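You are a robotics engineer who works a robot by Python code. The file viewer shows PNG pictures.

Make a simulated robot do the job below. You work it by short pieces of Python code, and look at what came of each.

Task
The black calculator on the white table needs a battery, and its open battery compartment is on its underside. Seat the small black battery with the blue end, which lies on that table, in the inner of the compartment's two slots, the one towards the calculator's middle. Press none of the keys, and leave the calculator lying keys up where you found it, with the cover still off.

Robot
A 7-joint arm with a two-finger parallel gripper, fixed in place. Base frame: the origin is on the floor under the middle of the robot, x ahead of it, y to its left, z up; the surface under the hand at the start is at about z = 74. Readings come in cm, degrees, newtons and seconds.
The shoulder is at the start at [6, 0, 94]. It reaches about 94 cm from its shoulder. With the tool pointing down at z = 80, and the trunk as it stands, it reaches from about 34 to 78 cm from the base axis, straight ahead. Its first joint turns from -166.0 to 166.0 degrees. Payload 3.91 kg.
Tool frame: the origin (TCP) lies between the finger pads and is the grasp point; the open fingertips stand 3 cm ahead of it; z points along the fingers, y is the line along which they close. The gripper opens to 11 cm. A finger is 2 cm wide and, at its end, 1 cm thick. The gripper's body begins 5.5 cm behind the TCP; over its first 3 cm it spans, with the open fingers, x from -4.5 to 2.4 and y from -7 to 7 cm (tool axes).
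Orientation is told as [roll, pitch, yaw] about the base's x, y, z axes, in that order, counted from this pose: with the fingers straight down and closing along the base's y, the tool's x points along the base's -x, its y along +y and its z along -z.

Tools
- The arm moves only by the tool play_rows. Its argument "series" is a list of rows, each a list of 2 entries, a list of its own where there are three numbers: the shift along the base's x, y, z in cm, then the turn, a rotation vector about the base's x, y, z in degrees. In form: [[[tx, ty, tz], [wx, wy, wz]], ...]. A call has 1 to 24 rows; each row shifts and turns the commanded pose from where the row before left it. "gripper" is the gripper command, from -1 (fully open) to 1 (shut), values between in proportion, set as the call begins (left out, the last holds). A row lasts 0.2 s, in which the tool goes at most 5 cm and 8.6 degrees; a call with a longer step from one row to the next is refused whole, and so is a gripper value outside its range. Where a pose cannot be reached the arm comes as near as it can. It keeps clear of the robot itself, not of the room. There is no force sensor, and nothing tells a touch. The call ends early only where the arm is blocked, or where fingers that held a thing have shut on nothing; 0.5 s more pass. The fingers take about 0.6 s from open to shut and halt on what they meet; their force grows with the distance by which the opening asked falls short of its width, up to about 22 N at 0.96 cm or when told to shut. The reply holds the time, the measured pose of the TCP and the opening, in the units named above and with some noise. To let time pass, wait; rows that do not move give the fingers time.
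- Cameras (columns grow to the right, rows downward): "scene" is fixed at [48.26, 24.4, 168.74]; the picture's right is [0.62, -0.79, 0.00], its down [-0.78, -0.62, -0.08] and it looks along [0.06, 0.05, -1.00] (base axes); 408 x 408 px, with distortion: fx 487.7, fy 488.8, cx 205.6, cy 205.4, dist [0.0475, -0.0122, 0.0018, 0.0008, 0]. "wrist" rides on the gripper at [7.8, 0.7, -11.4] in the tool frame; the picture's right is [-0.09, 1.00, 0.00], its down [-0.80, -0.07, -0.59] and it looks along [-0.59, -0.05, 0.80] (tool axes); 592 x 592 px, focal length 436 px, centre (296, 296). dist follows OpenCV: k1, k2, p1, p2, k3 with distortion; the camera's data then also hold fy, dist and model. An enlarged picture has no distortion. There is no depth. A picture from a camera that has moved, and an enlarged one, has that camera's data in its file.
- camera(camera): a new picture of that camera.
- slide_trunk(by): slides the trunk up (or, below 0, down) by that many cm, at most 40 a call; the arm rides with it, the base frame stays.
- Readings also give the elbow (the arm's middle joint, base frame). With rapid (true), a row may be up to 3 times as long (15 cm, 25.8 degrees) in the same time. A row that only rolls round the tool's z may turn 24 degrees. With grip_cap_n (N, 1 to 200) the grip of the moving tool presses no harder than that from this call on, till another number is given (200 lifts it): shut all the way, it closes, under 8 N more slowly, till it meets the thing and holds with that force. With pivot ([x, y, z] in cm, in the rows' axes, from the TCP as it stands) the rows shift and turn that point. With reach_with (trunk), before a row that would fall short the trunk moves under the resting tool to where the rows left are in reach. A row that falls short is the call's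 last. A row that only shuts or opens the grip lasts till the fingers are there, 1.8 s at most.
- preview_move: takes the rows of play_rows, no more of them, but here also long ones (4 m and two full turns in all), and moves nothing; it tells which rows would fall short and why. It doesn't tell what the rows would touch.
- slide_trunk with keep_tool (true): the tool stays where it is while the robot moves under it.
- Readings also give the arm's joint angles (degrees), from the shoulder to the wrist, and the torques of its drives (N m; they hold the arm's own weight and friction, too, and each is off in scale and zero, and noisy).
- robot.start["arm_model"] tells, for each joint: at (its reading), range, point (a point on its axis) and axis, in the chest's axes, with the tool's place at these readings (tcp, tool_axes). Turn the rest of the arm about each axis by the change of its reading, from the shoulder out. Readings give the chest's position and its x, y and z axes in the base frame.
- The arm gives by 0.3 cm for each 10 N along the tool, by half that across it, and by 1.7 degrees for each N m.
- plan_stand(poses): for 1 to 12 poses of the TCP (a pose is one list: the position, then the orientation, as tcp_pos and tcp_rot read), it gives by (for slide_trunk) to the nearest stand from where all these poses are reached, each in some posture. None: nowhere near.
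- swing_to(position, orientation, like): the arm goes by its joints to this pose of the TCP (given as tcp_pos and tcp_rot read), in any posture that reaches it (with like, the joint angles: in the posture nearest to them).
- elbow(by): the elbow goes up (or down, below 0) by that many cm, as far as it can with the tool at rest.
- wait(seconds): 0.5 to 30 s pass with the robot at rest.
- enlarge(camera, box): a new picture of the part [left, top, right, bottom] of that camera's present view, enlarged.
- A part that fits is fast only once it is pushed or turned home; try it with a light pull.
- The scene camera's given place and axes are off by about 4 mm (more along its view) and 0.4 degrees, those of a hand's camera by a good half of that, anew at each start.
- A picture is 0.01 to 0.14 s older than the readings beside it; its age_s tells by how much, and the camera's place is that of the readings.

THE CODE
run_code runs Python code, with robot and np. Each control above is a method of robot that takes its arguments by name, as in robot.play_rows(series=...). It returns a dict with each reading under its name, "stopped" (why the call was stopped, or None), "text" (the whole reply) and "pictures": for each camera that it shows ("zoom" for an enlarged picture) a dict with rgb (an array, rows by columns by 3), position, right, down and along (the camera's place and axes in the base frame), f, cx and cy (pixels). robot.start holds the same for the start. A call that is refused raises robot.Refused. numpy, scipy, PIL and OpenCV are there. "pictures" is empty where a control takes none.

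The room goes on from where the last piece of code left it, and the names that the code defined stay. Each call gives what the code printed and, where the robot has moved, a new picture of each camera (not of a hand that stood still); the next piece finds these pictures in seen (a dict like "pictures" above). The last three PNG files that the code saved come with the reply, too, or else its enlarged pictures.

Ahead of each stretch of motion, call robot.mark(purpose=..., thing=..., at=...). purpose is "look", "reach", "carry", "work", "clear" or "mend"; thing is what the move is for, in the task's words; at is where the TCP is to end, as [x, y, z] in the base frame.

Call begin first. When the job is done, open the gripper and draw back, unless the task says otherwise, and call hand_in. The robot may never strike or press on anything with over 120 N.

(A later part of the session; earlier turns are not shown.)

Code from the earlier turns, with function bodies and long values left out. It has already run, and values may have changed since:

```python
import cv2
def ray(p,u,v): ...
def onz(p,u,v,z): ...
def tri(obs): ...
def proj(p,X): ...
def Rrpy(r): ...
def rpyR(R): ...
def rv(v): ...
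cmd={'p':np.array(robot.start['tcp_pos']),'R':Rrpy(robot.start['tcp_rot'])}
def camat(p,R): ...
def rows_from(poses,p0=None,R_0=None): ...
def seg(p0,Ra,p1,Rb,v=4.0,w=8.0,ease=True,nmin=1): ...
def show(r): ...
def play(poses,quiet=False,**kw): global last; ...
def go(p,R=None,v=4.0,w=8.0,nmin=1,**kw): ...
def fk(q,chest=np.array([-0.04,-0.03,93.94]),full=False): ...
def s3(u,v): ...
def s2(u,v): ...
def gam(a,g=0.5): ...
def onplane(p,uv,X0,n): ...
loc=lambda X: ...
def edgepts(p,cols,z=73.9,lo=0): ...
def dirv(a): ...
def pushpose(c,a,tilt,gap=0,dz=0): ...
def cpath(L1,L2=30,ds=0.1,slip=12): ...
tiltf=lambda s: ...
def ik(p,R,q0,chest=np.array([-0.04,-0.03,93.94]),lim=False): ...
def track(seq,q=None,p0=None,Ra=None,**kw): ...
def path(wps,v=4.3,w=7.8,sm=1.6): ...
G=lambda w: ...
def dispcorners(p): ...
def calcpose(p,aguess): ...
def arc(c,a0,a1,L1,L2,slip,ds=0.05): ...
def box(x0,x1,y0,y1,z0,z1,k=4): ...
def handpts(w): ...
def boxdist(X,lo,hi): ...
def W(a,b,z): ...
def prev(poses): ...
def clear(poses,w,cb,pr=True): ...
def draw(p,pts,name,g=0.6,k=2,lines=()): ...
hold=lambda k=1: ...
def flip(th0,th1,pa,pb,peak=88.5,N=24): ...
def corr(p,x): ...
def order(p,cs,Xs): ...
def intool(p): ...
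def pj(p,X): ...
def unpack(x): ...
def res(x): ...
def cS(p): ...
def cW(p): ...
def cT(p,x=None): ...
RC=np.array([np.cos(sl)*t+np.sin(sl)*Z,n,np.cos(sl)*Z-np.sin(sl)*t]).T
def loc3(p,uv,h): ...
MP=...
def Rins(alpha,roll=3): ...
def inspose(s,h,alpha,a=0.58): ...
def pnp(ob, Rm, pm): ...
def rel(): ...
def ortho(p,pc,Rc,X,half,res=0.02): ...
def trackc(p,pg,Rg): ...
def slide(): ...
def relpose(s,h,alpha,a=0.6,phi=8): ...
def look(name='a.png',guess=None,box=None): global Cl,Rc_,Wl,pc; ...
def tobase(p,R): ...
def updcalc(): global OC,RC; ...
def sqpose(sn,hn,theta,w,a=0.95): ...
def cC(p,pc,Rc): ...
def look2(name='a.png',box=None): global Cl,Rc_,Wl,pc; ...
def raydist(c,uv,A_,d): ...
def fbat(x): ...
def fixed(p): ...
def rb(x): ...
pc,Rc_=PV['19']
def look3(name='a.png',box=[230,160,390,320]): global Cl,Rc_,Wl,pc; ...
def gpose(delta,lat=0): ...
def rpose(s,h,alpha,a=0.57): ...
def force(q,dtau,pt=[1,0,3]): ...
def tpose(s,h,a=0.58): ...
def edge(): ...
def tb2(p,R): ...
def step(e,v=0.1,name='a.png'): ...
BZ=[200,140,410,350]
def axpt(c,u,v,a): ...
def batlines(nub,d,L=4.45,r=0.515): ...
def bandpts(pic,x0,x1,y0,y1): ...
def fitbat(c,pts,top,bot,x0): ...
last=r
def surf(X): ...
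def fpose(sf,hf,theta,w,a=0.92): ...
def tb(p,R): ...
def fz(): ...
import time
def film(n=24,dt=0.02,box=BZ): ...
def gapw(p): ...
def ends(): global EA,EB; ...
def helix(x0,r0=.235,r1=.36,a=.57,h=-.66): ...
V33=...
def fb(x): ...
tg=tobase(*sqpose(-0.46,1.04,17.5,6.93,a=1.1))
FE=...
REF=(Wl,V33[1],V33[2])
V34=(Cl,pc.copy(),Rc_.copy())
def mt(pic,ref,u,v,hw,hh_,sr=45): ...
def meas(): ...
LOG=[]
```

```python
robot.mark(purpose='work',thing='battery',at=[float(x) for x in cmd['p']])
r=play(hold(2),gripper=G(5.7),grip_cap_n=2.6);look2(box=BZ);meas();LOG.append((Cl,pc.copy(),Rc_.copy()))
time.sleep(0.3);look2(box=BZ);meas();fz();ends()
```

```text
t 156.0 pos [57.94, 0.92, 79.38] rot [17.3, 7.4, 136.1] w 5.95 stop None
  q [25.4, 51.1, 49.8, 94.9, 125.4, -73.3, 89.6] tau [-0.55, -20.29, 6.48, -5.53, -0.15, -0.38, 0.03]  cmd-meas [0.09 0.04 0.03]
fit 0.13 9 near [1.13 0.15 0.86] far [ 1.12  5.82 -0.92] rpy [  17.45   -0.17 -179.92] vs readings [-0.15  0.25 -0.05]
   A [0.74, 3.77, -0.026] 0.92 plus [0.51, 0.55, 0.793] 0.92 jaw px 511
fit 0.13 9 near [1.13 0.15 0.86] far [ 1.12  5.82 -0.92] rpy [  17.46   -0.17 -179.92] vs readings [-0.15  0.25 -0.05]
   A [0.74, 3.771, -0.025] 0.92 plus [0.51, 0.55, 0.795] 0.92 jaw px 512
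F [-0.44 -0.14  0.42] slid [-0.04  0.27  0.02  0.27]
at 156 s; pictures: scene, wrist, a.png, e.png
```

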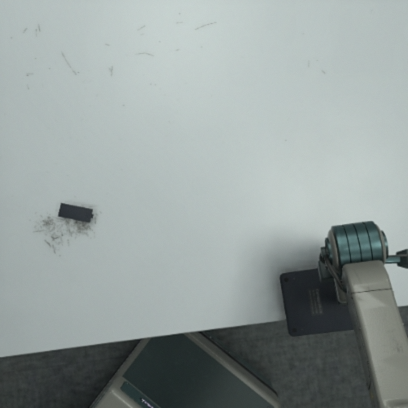

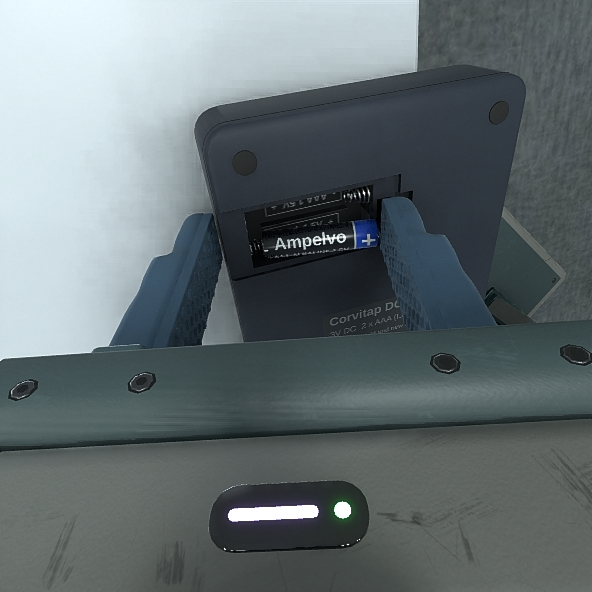

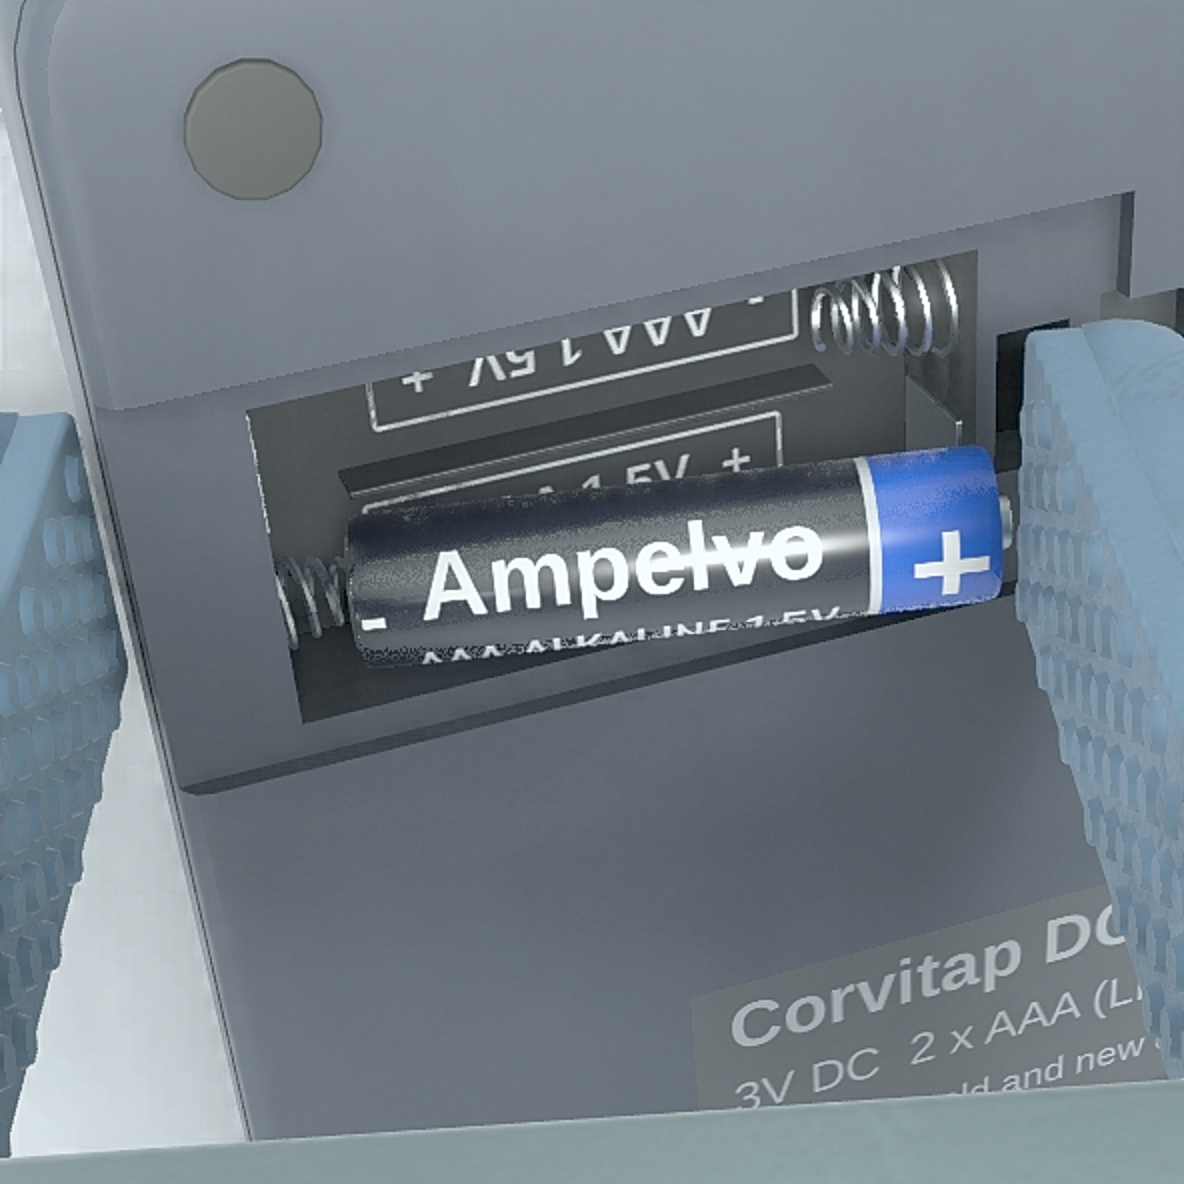

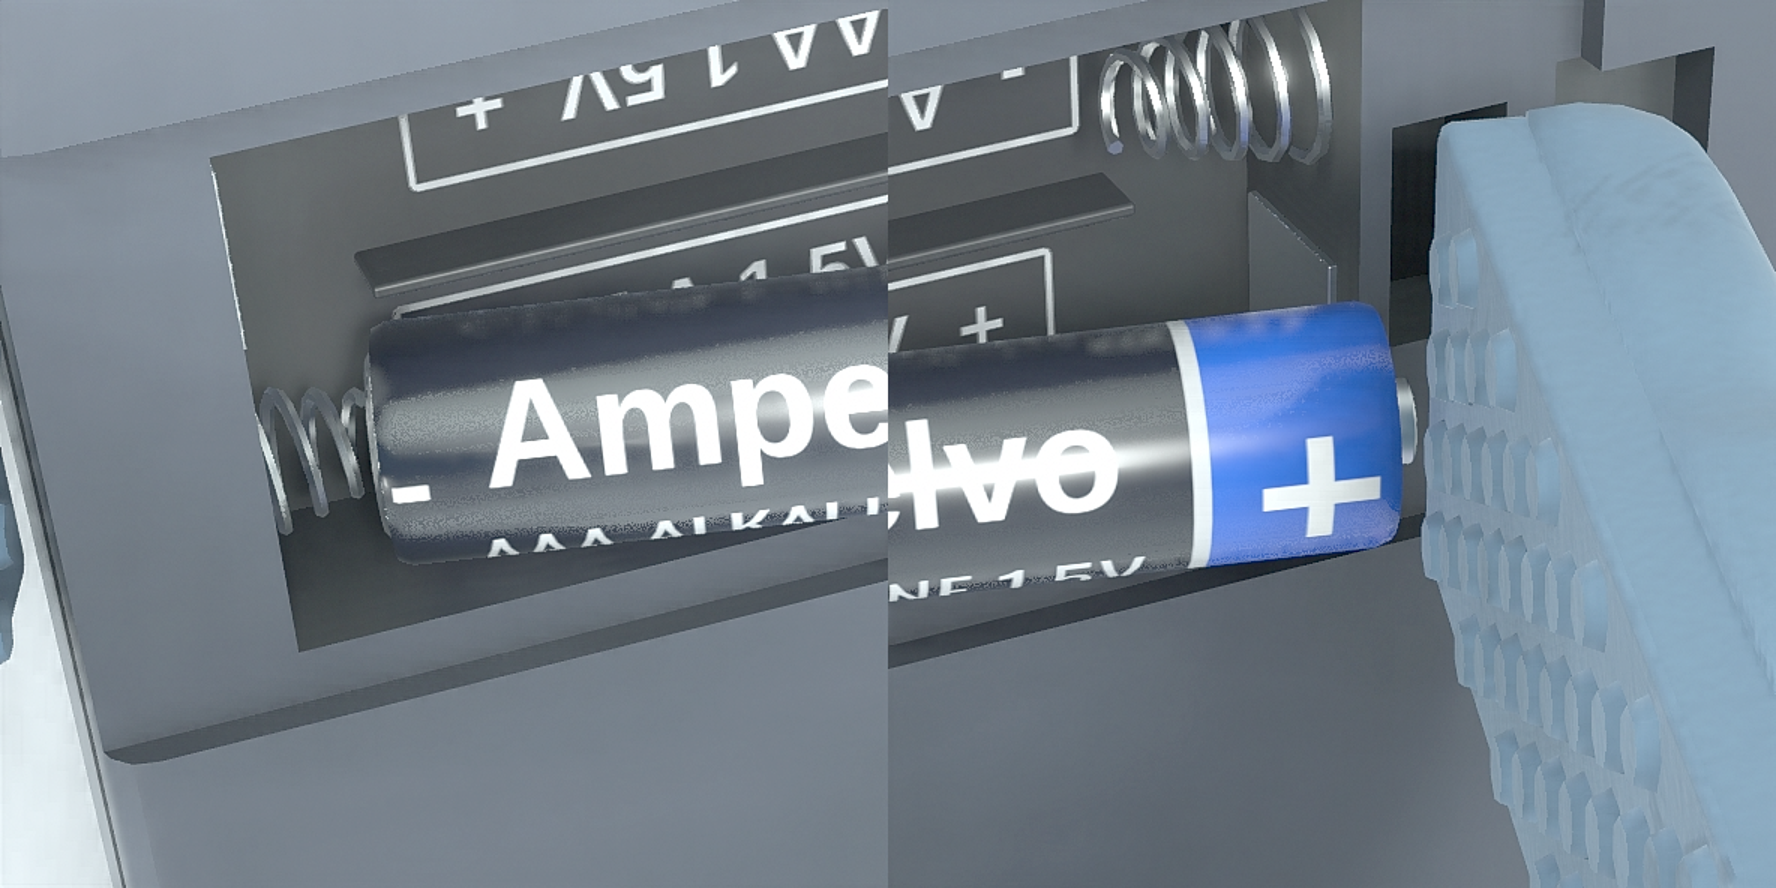

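```python
for cap in (3.1,3.6,4.2):
    r=play(hold(2),gripper=G(5.7),grip_cap_n=cap,quiet=True);print('cap',cap,'w',r['grip_width'],r['clock']);time.sleep(0.3);look2(box=BZ);A_,P_=meas();LOG.append((Cl,pc.copy(),Rc_.copy()))
    if A_[2]>0.03 or P_[1]>0.6: break
fz();ends()
```

```text
cap 3.1 w 5.95 156.5
fit 0.13 9 near [1.13 0.15 0.86] far [ 1.12  5.82 -0.92] rpy [  17.45   -0.17 -179.92] vs readings [-0.15  0.25 -0.05]
   A [0.74, 3.77, -0.027] 0.92 plus [0.51, 0.55, 0.793] 0.92 jaw px 511
cap 3.6 w 5.95 157.0
fit 0.13 9 near [1.13 0.15 0.86] far [ 1.12  5.82 -0.92] rpy [  17.45   -0.17 -179.92] vs readings [-0.15  0.25 -0.05]
   A [0.74, 3.769, -0.028] 0.92 plus [0.51, 0.549, 0.793] 0.92 jaw px 511
cap 4.2 w 5.8 157.5
fit 0.1 9 near [1.15 0.28 0.82] far [ 1.12  5.81 -0.92] rpy [  17.45   -0.21 -179.75] vs readings [-0.14  0.31 -0.05]
   A [0.74, 3.887, -0.042] 0.94 plus [0.51, 0.648, 0.735] 0.94 jaw px 507
F [-0.32 -0.17  1.25] slid [-0.05  0.24 -0.    0.25]
at 158 s; pictures: scene, wrist, a.png, e.png
```

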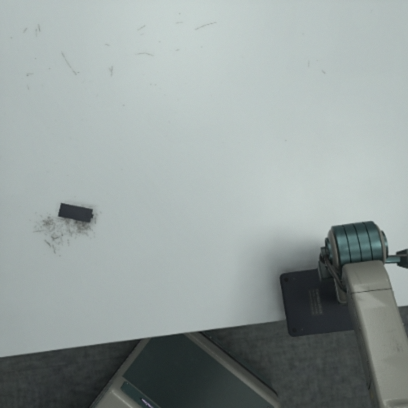

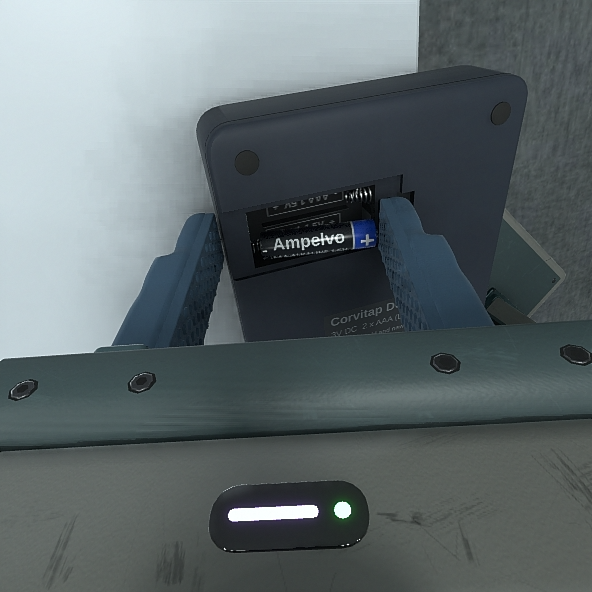

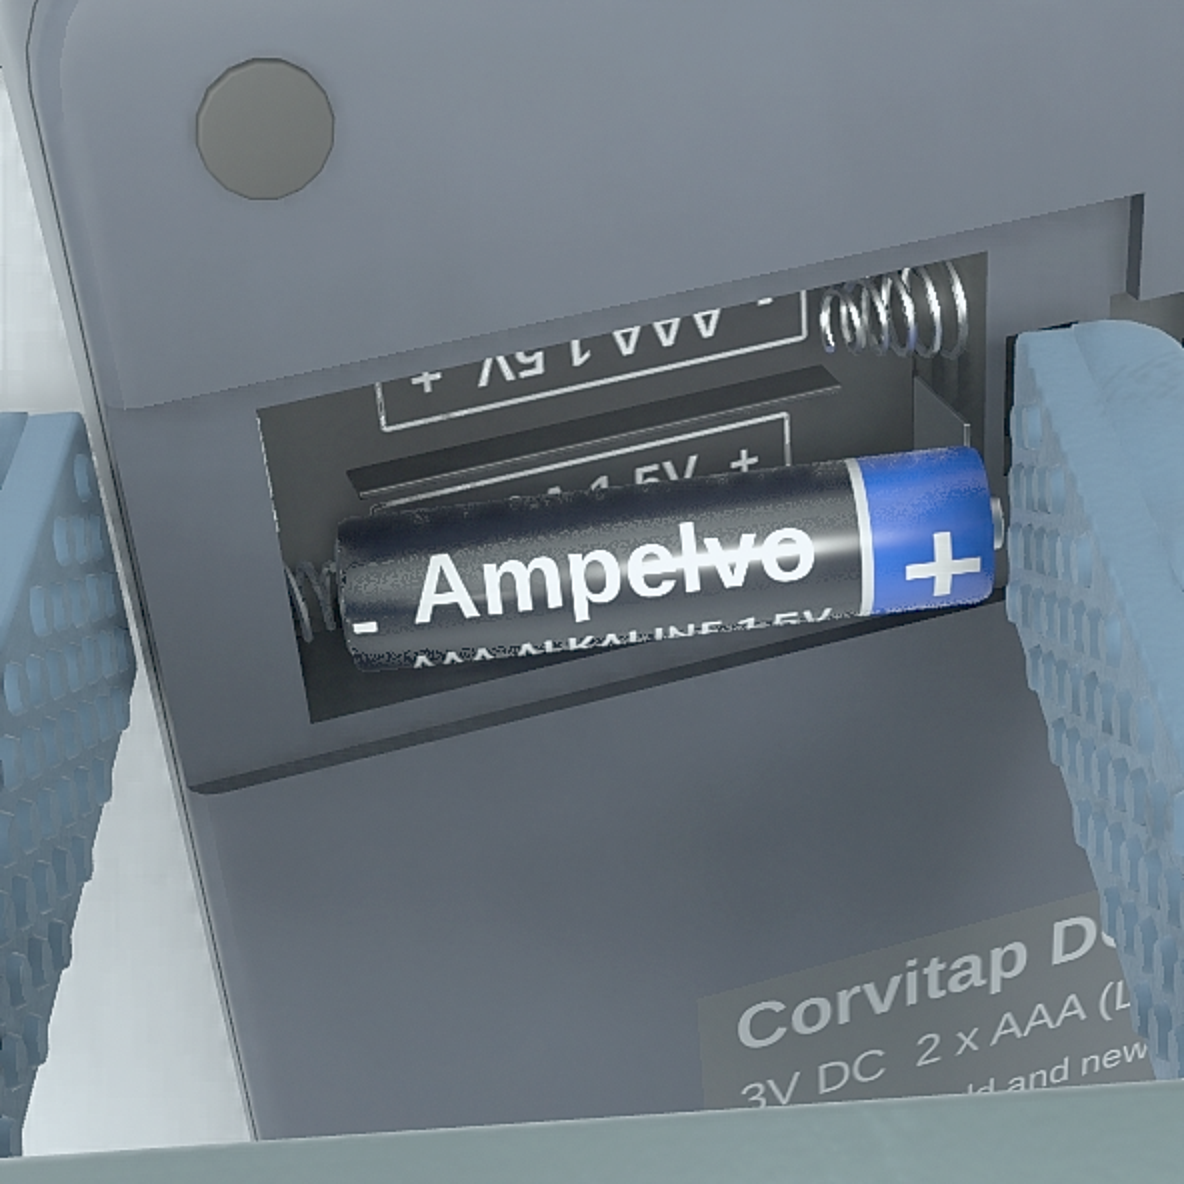

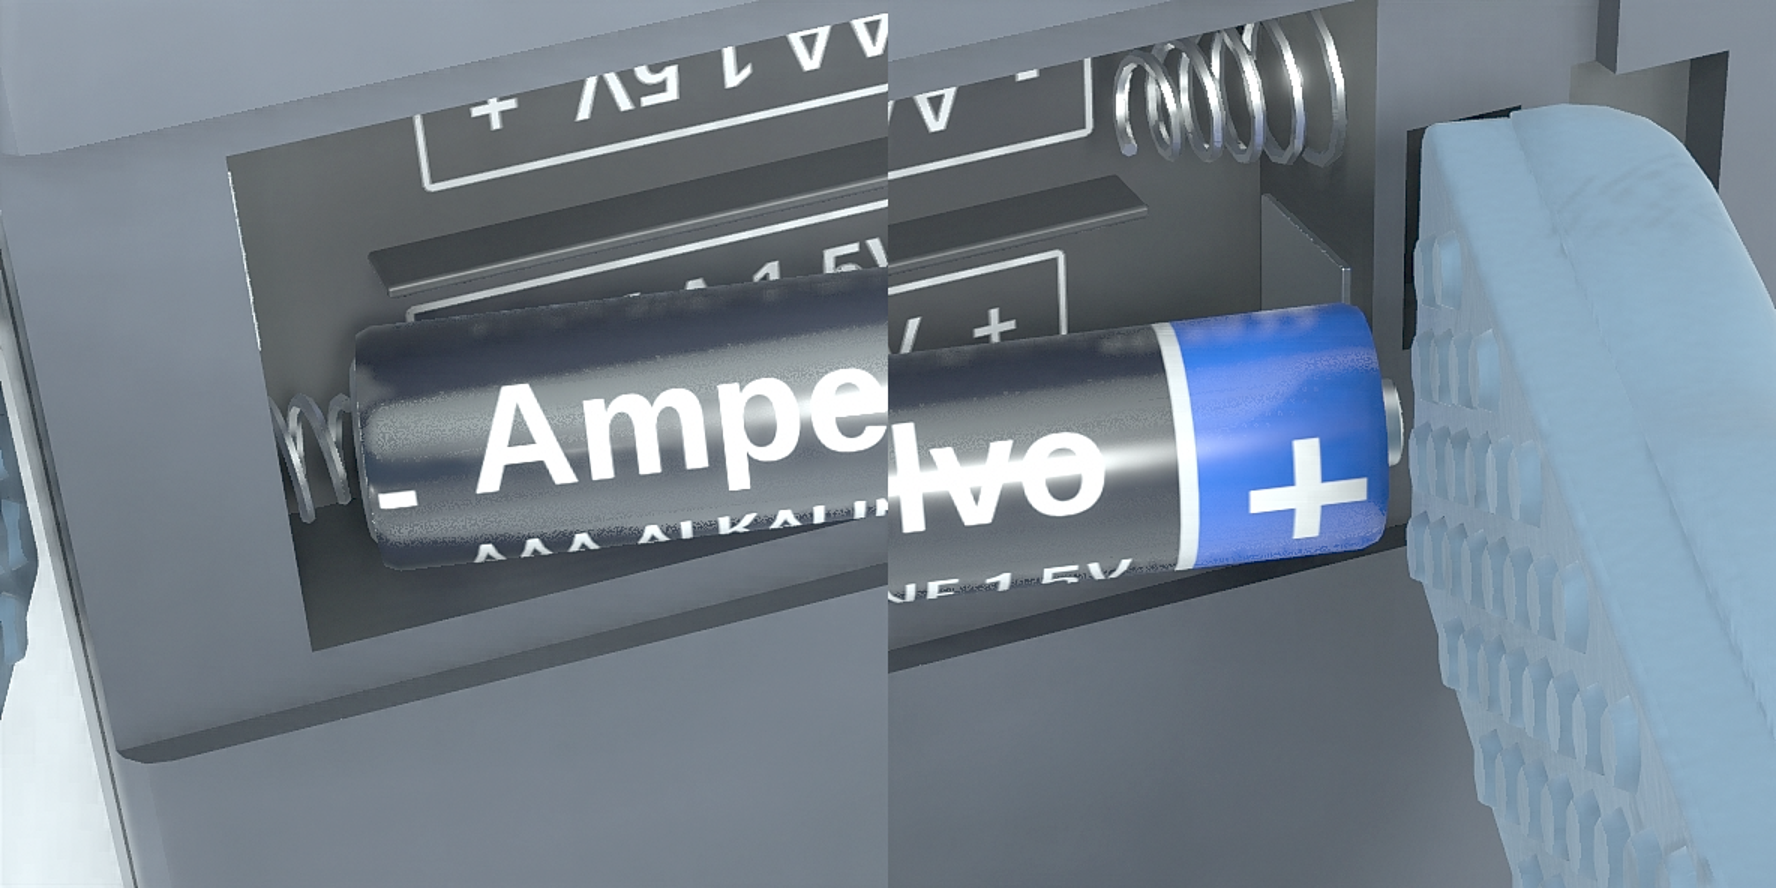

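```python
robot.mark(purpose='work',thing='battery',at=[float(x) for x in cmd['p']-0.42*RC[:,2]])
def ends_h(A_,P_):
    P_=P_+[0,.07,.15];sl_=(A_[2]-P_[2])/(A_[1]-P_[1]);return A_[2]+sl_*0.68+0.31
for k in range(3):
    r=go(cmd['p']-0.14*RC[:,2],v=0.08,quiet=True);print('w',r['grip_width'],r['clock']);look2(box=BZ);A_,P_=meas();LOG.append((Cl,pc.copy(),Rc_.copy()));print('   minus end rise',round(float(ends_h(A_,P_)),3))
    if ends_h(A_,P_)>0.17: break
fz();ends()
```

```text
w 5.78 158.3
fit 0.1 9 near [1.17 0.28 0.81] far [ 1.11  5.79 -0.92] rpy [  17.44   -0.18 -179.45] vs readings [-0.12  0.37 -0.05]
   A [0.74, 3.878, -0.051] 0.91 plus [0.51, 0.621, 0.691] 0.93 jaw px 507
   minus end rise 0.068
w 5.78 159.0
fit 0.12 9 near [1.17 0.29 0.77] far [ 1.12  5.81 -0.94] rpy [  17.22   -0.11 -179.57] vs readings [0.02 0.41 0.02]
   A [0.74, 3.9, -0.05] 0.94 plus [0.51, 0.638, 0.663] 0.93 jaw px 506
   minus end rise 0.076
w 5.82 159.8
fit 0.09 9 near [1.17 0.27 0.6 ] far [ 1.12  5.83 -1.11] rpy [  17.14   -0.26 -179.52] vs readings [0.09 0.26 0.08]
   A [0.74, 3.924, -0.082] 0.91 plus [0.51, 0.632, 0.507] 0.89 jaw px 506
   minus end rise 0.072
F [ 0.28 -1.82 -3.44] slid [-0.07  0.25 -0.06  0.25]
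at 160 s; pictures: scene, wrist, a.png, e.png
```

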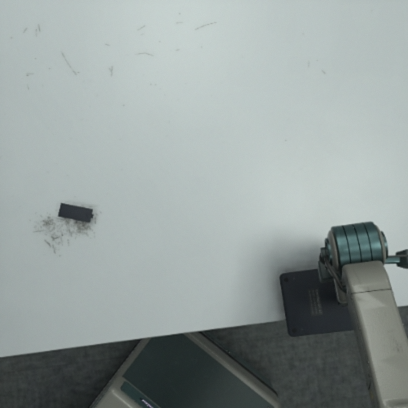

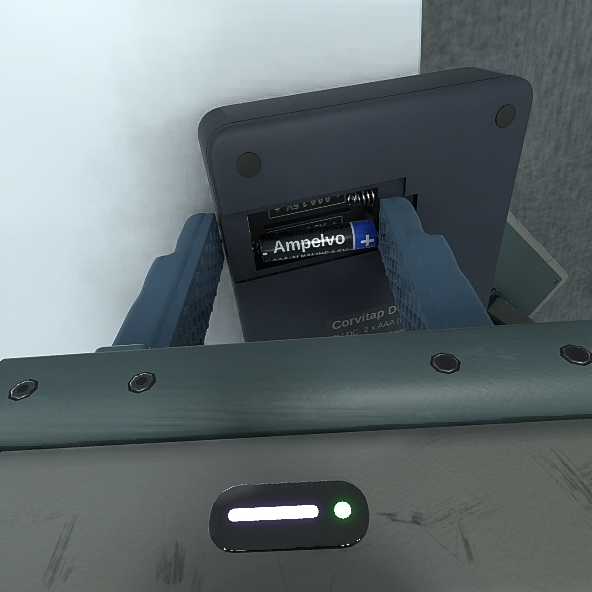

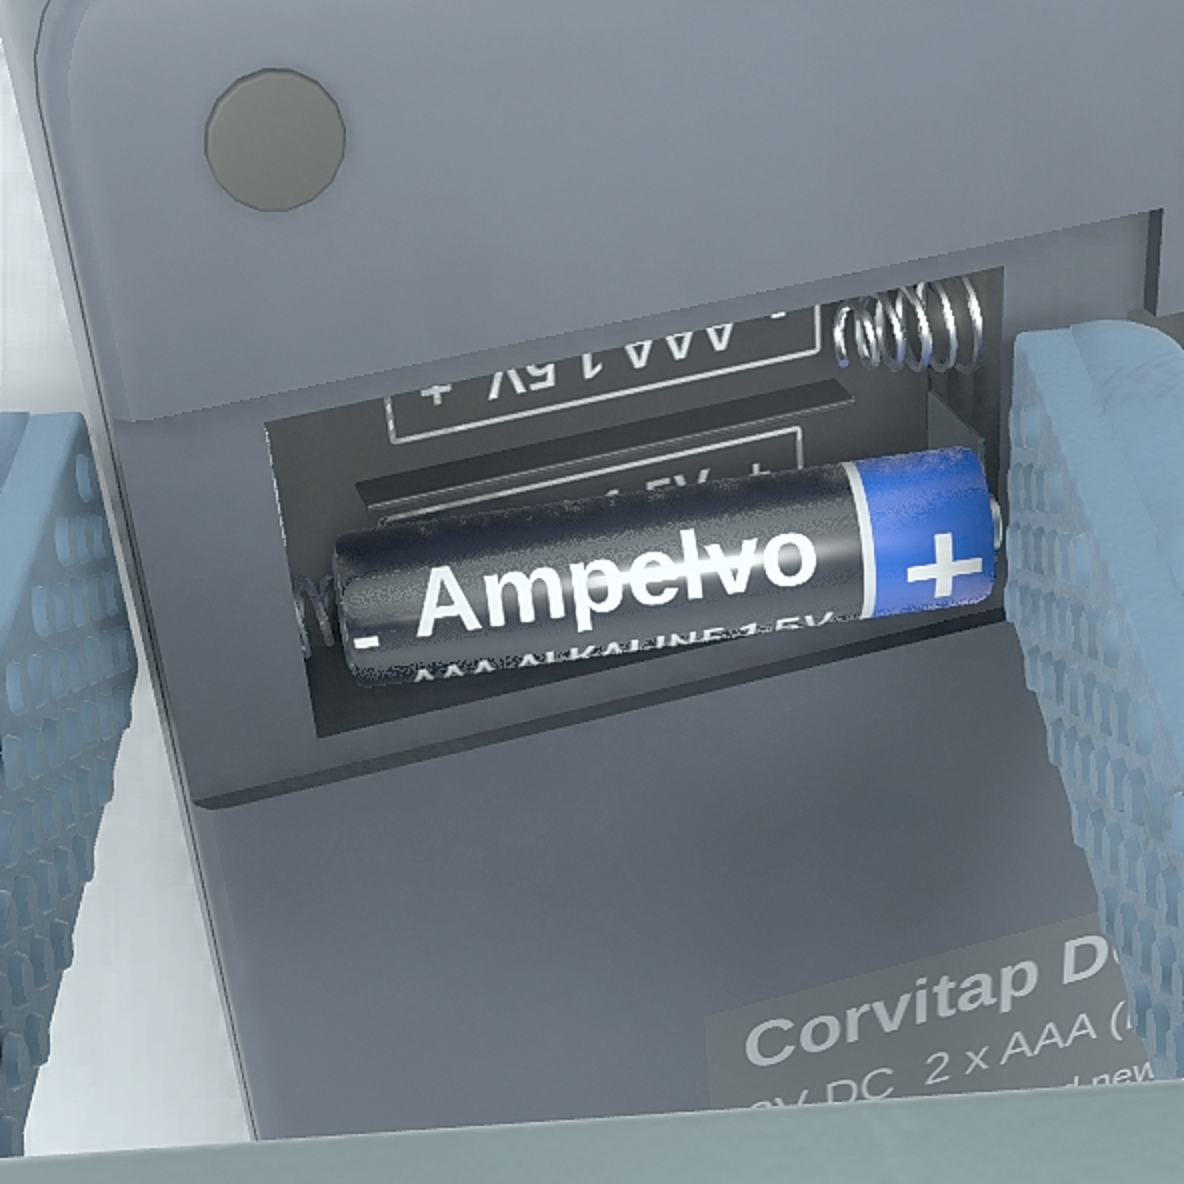

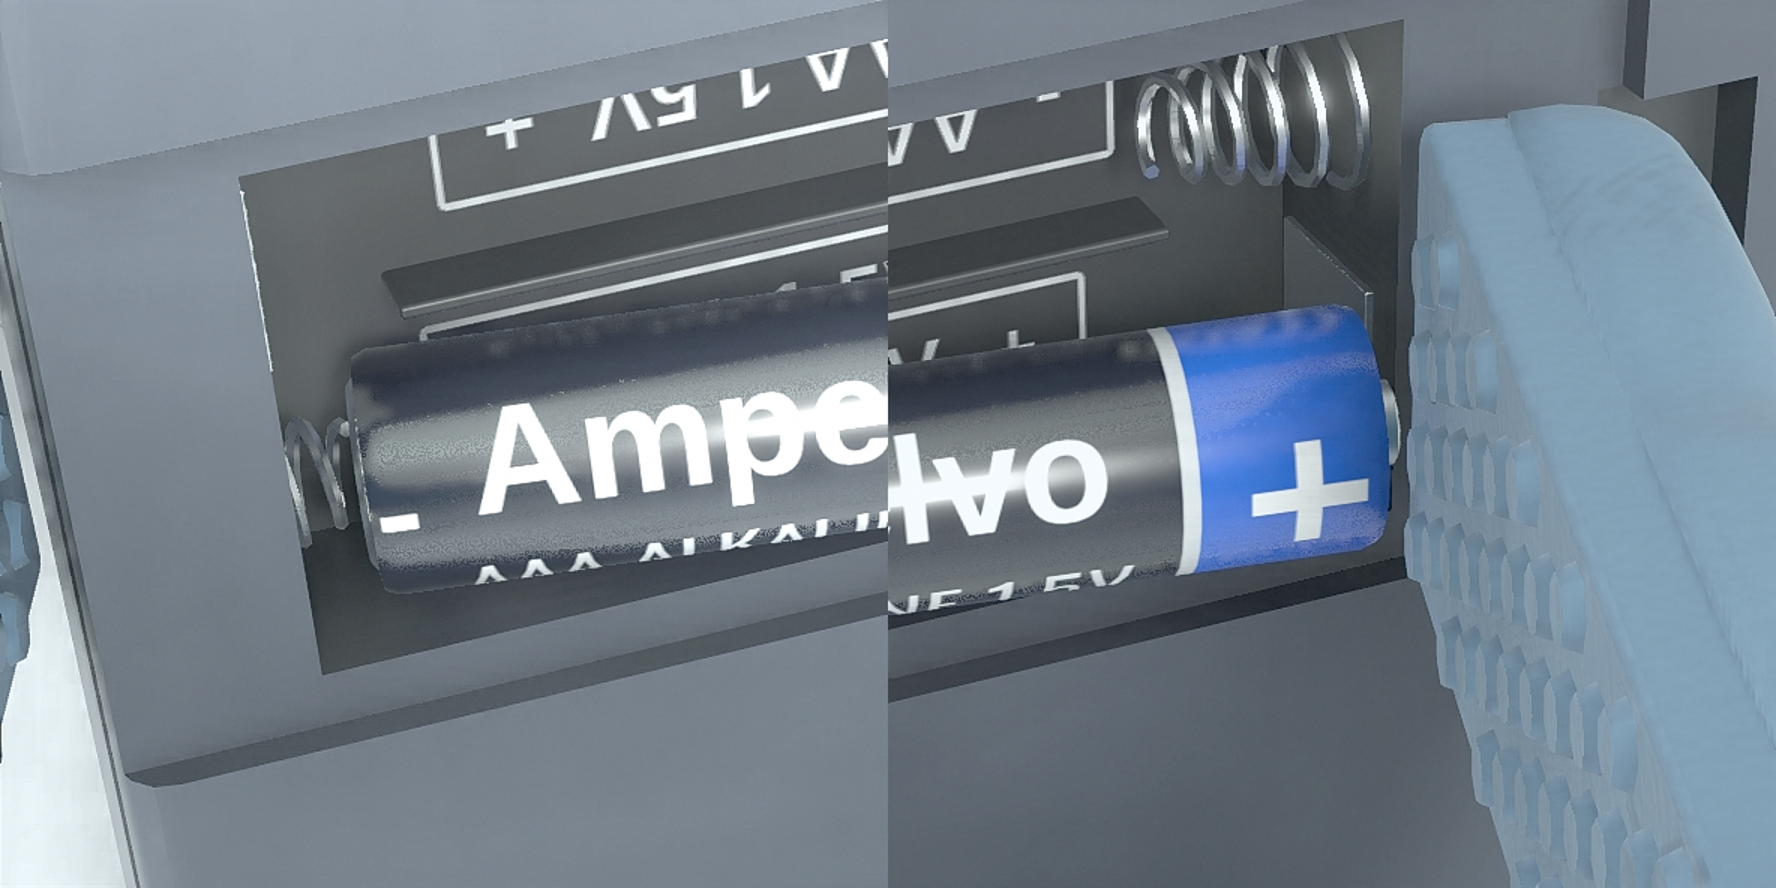

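```python
robot.mark(purpose='work',thing='battery',at=[float(x) for x in cmd['p']-0.42*RC[:,2]])
for k in range(2):
    r=go(cmd['p']+RC@np.array([-0.01,0.02,-0.21]),v=0.08,quiet=True);print('w',r['grip_width'],r['clock']);look2(box=BZ);A_,P_=meas();LOG.append((Cl,pc.copy(),Rc_.copy()));print('   minus end rise',round(float(ends_h(A_,P_)),3))
    nr=pc+Rc_@[0,r['grip_width']/2,3]
    if ends_h(A_,P_)>0.17 or nr[2]-P_[2]<0.0: break
fz();ends()
```

```text
w 5.81 160.9
fit 0.11 9 near [1.2  0.26 0.42] far [ 1.13  5.82 -1.24] rpy [  16.64   -0.3  -179.37] vs readings [-0.01  0.22  0.09]
   A [0.74, 3.911, -0.122] 0.86 plus [0.51, 0.577, 0.304] 0.85 jaw px 507
   minus end rise 0.069
w 5.82 162.1
fit 0.15 9 near [1.23 0.25 0.12] far [ 1.16  5.81 -1.58] rpy [  17.01   -0.32 -179.34] vs readings [0.1  0.29 0.18]
   A [0.74, 3.923, -0.18] 0.79 plus [0.51, 0.545, 0.001] 0.8 jaw px 508
   minus end rise 0.062
F [-0.5  -1.25 -1.81] slid [-0.07  0.3  -0.1   0.29]
at 162 s; pictures: scene, wrist, a.png, e.png
```

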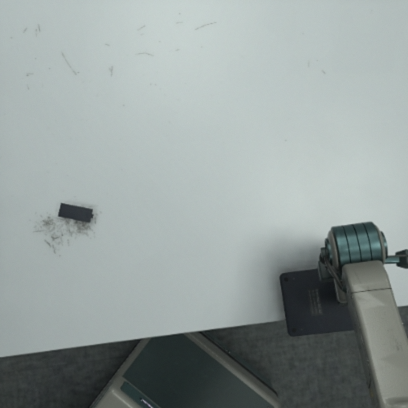

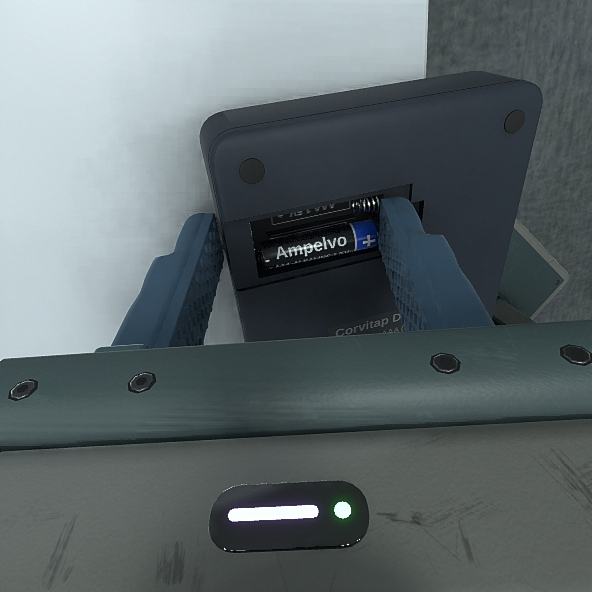

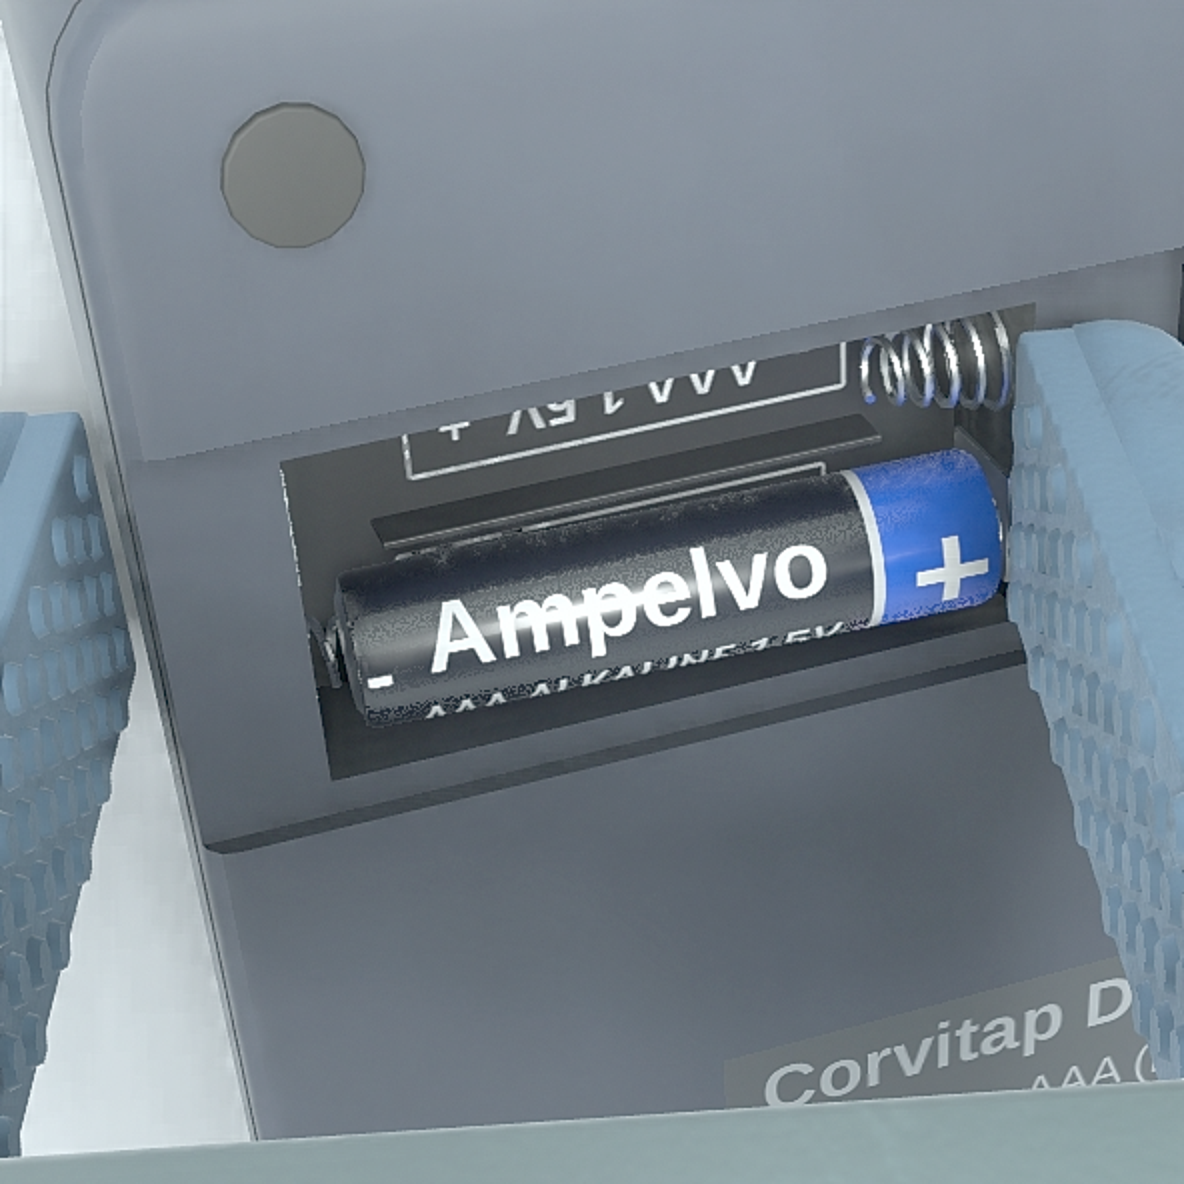

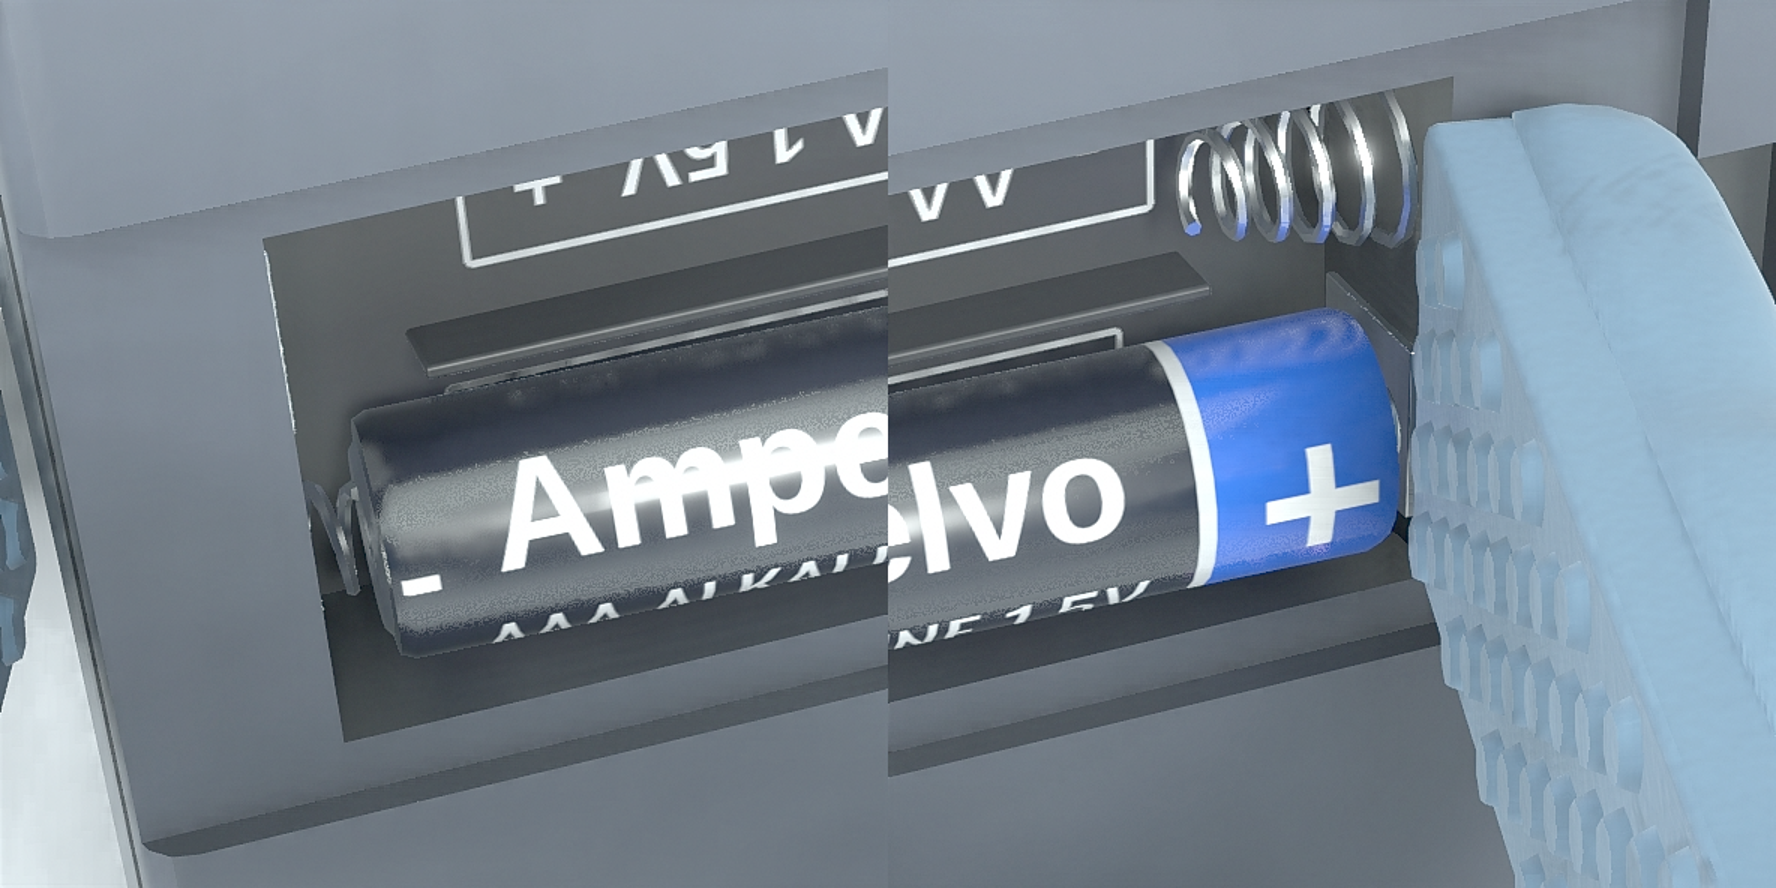

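```python
def rotfar(deg,sh):
    pv=cmd['p']+cmd['R']@[0,-2.9,3];Q=rv(deg*RC[:,0]);return pv+Q@(cmd['p']-pv)+RC@np.array(sh),Q@cmd['R']
tg=rotfar(2.0,[-0.03,0.10,0.03])
robot.mark(purpose='work',thing='battery',at=[float(x) for x in tg[0]])
r=go(*tg,v=0.08,w=0.7);look2(box=BZ);A_,P_=meas();LOG.append((Cl,pc.copy(),Rc_.copy()));print('   minus end rise',round(float(ends_h(A_,P_)),3))
fz();ends()
```

```text
t 163.1 pos [57.8, 0.98, 78.56] rot [15.6, 7.6, 136.3] w 5.78 stop None
  q [26.1, 51.2, 49.8, 96.2, 124.7, -70.7, 90.0] tau [-1.18, -19.0, 6.33, -5.52, -0.15, 0.11, 0.07]  cmd-meas [ 0.28 -0.05 -0.03]
fit 0.07 9 near [1.22 0.24 0.01] far [ 1.14  5.81 -1.56] rpy [  15.76   -0.24 -179.28] vs readings [0.15 0.26 0.03]
   A [0.74, 3.906, -0.198] 0.77 plus [0.51, 0.533, -0.081] 0.82 jaw px 503
   minus end rise 0.058
F [-0.39  1.49 -2.58] slid [-0.14  0.25 -0.14  0.26]
at 163 s; pictures: scene, wrist, a.png, e.png
```

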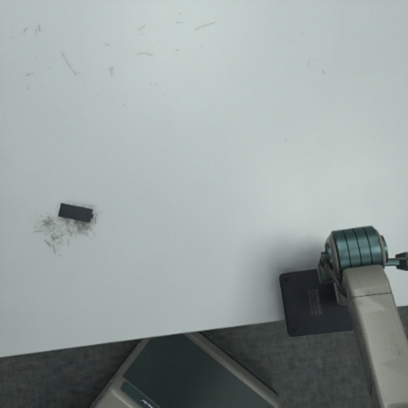

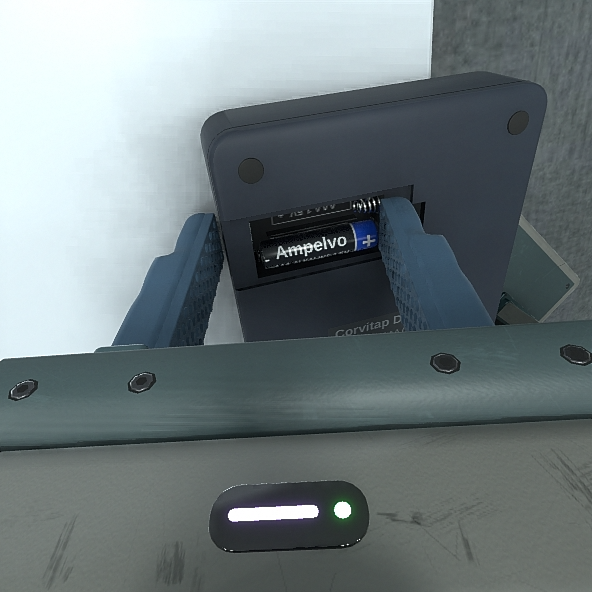

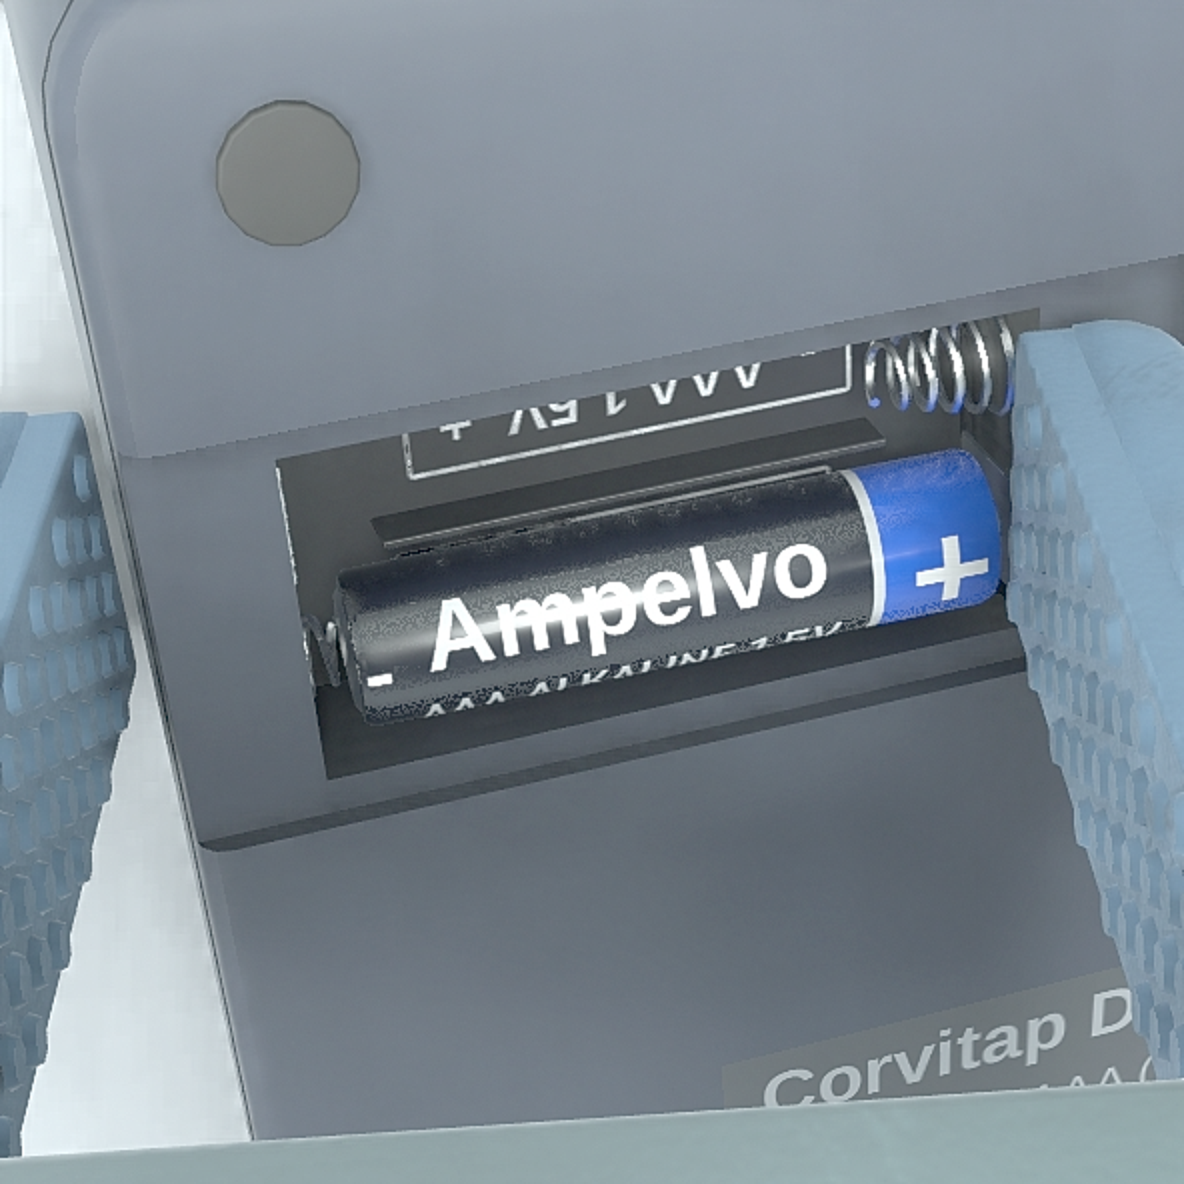

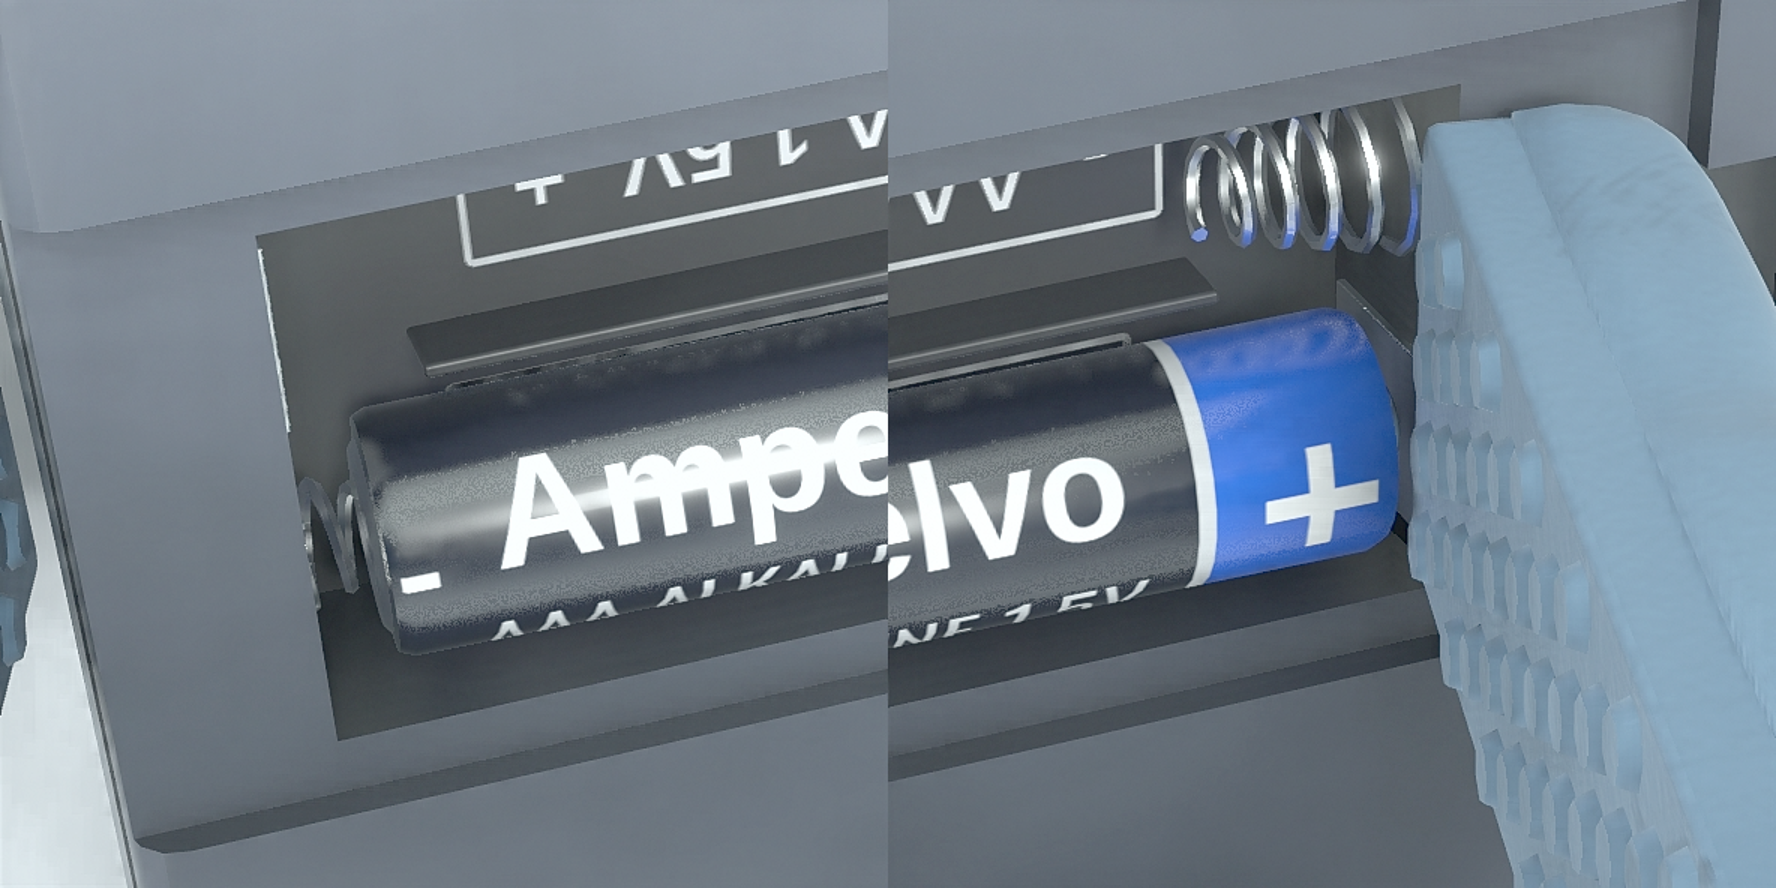

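```python
robot.mark(purpose='work',thing='battery',at=[float(x) for x in cmd['p']])
r=play(hold(2),gripper=G(5.7),grip_cap_n=1.2);look2(box=BZ);meas()
r=play(hold(2),gripper=G(6.2));time.sleep(0.3);look2(box=BZ);A_,P_=meas();LOG.append((Cl,pc.copy(),Rc_.copy()));fz();ends()
```

```text
t 163.6 pos [57.8, 1.01, 78.54] rot [15.7, 7.6, 136.3] w 5.65 stop None
  q [26.0, 51.2, 49.7, 96.1, 124.6, -70.7, 90.0] tau [-0.61, -18.6, 5.82, -4.39, -0.06, -0.08, 0.02]  cmd-meas [ 0.28 -0.08 -0.01]
fit 0.09 9 near [ 1.21  0.37 -0.02] far [ 1.14  5.8  -1.56] rpy [  15.82   -0.15 -179.25] vs readings [0.16 0.31 0.02]
   A [0.74, 4.029, -0.201] 0.76 plus [0.51, 0.657, -0.11] 0.81 jaw px 502
t 164.4 pos [57.78, 1.02, 78.52] rot [15.8, 7.4, 136.3] w 6.19 stop None
  q [25.9, 51.2, 49.6, 96.1, 124.7, -70.9, 90.0] tau [-0.75, -18.98, 6.15, -5.3, -0.14, -0.05, 0.0]  cmd-meas [ 0.3  -0.09  0.01]
fit 0.12 9 near [1.18 0.1  0.05] far [ 1.1   6.05 -1.66] rpy [  16.03   -0.08 -179.26] vs readings [0.15 0.31 0.02]
   A [0.74, 3.776, -0.197] 0.79 plus [0.51, 0.423, -0.026] 0.82 jaw px 523
F [-0.5   0.76 -2.52] slid [-0.15  0.25 -0.16  0.25]
at 164 s; pictures: scene, wrist, a.png, e.png
```

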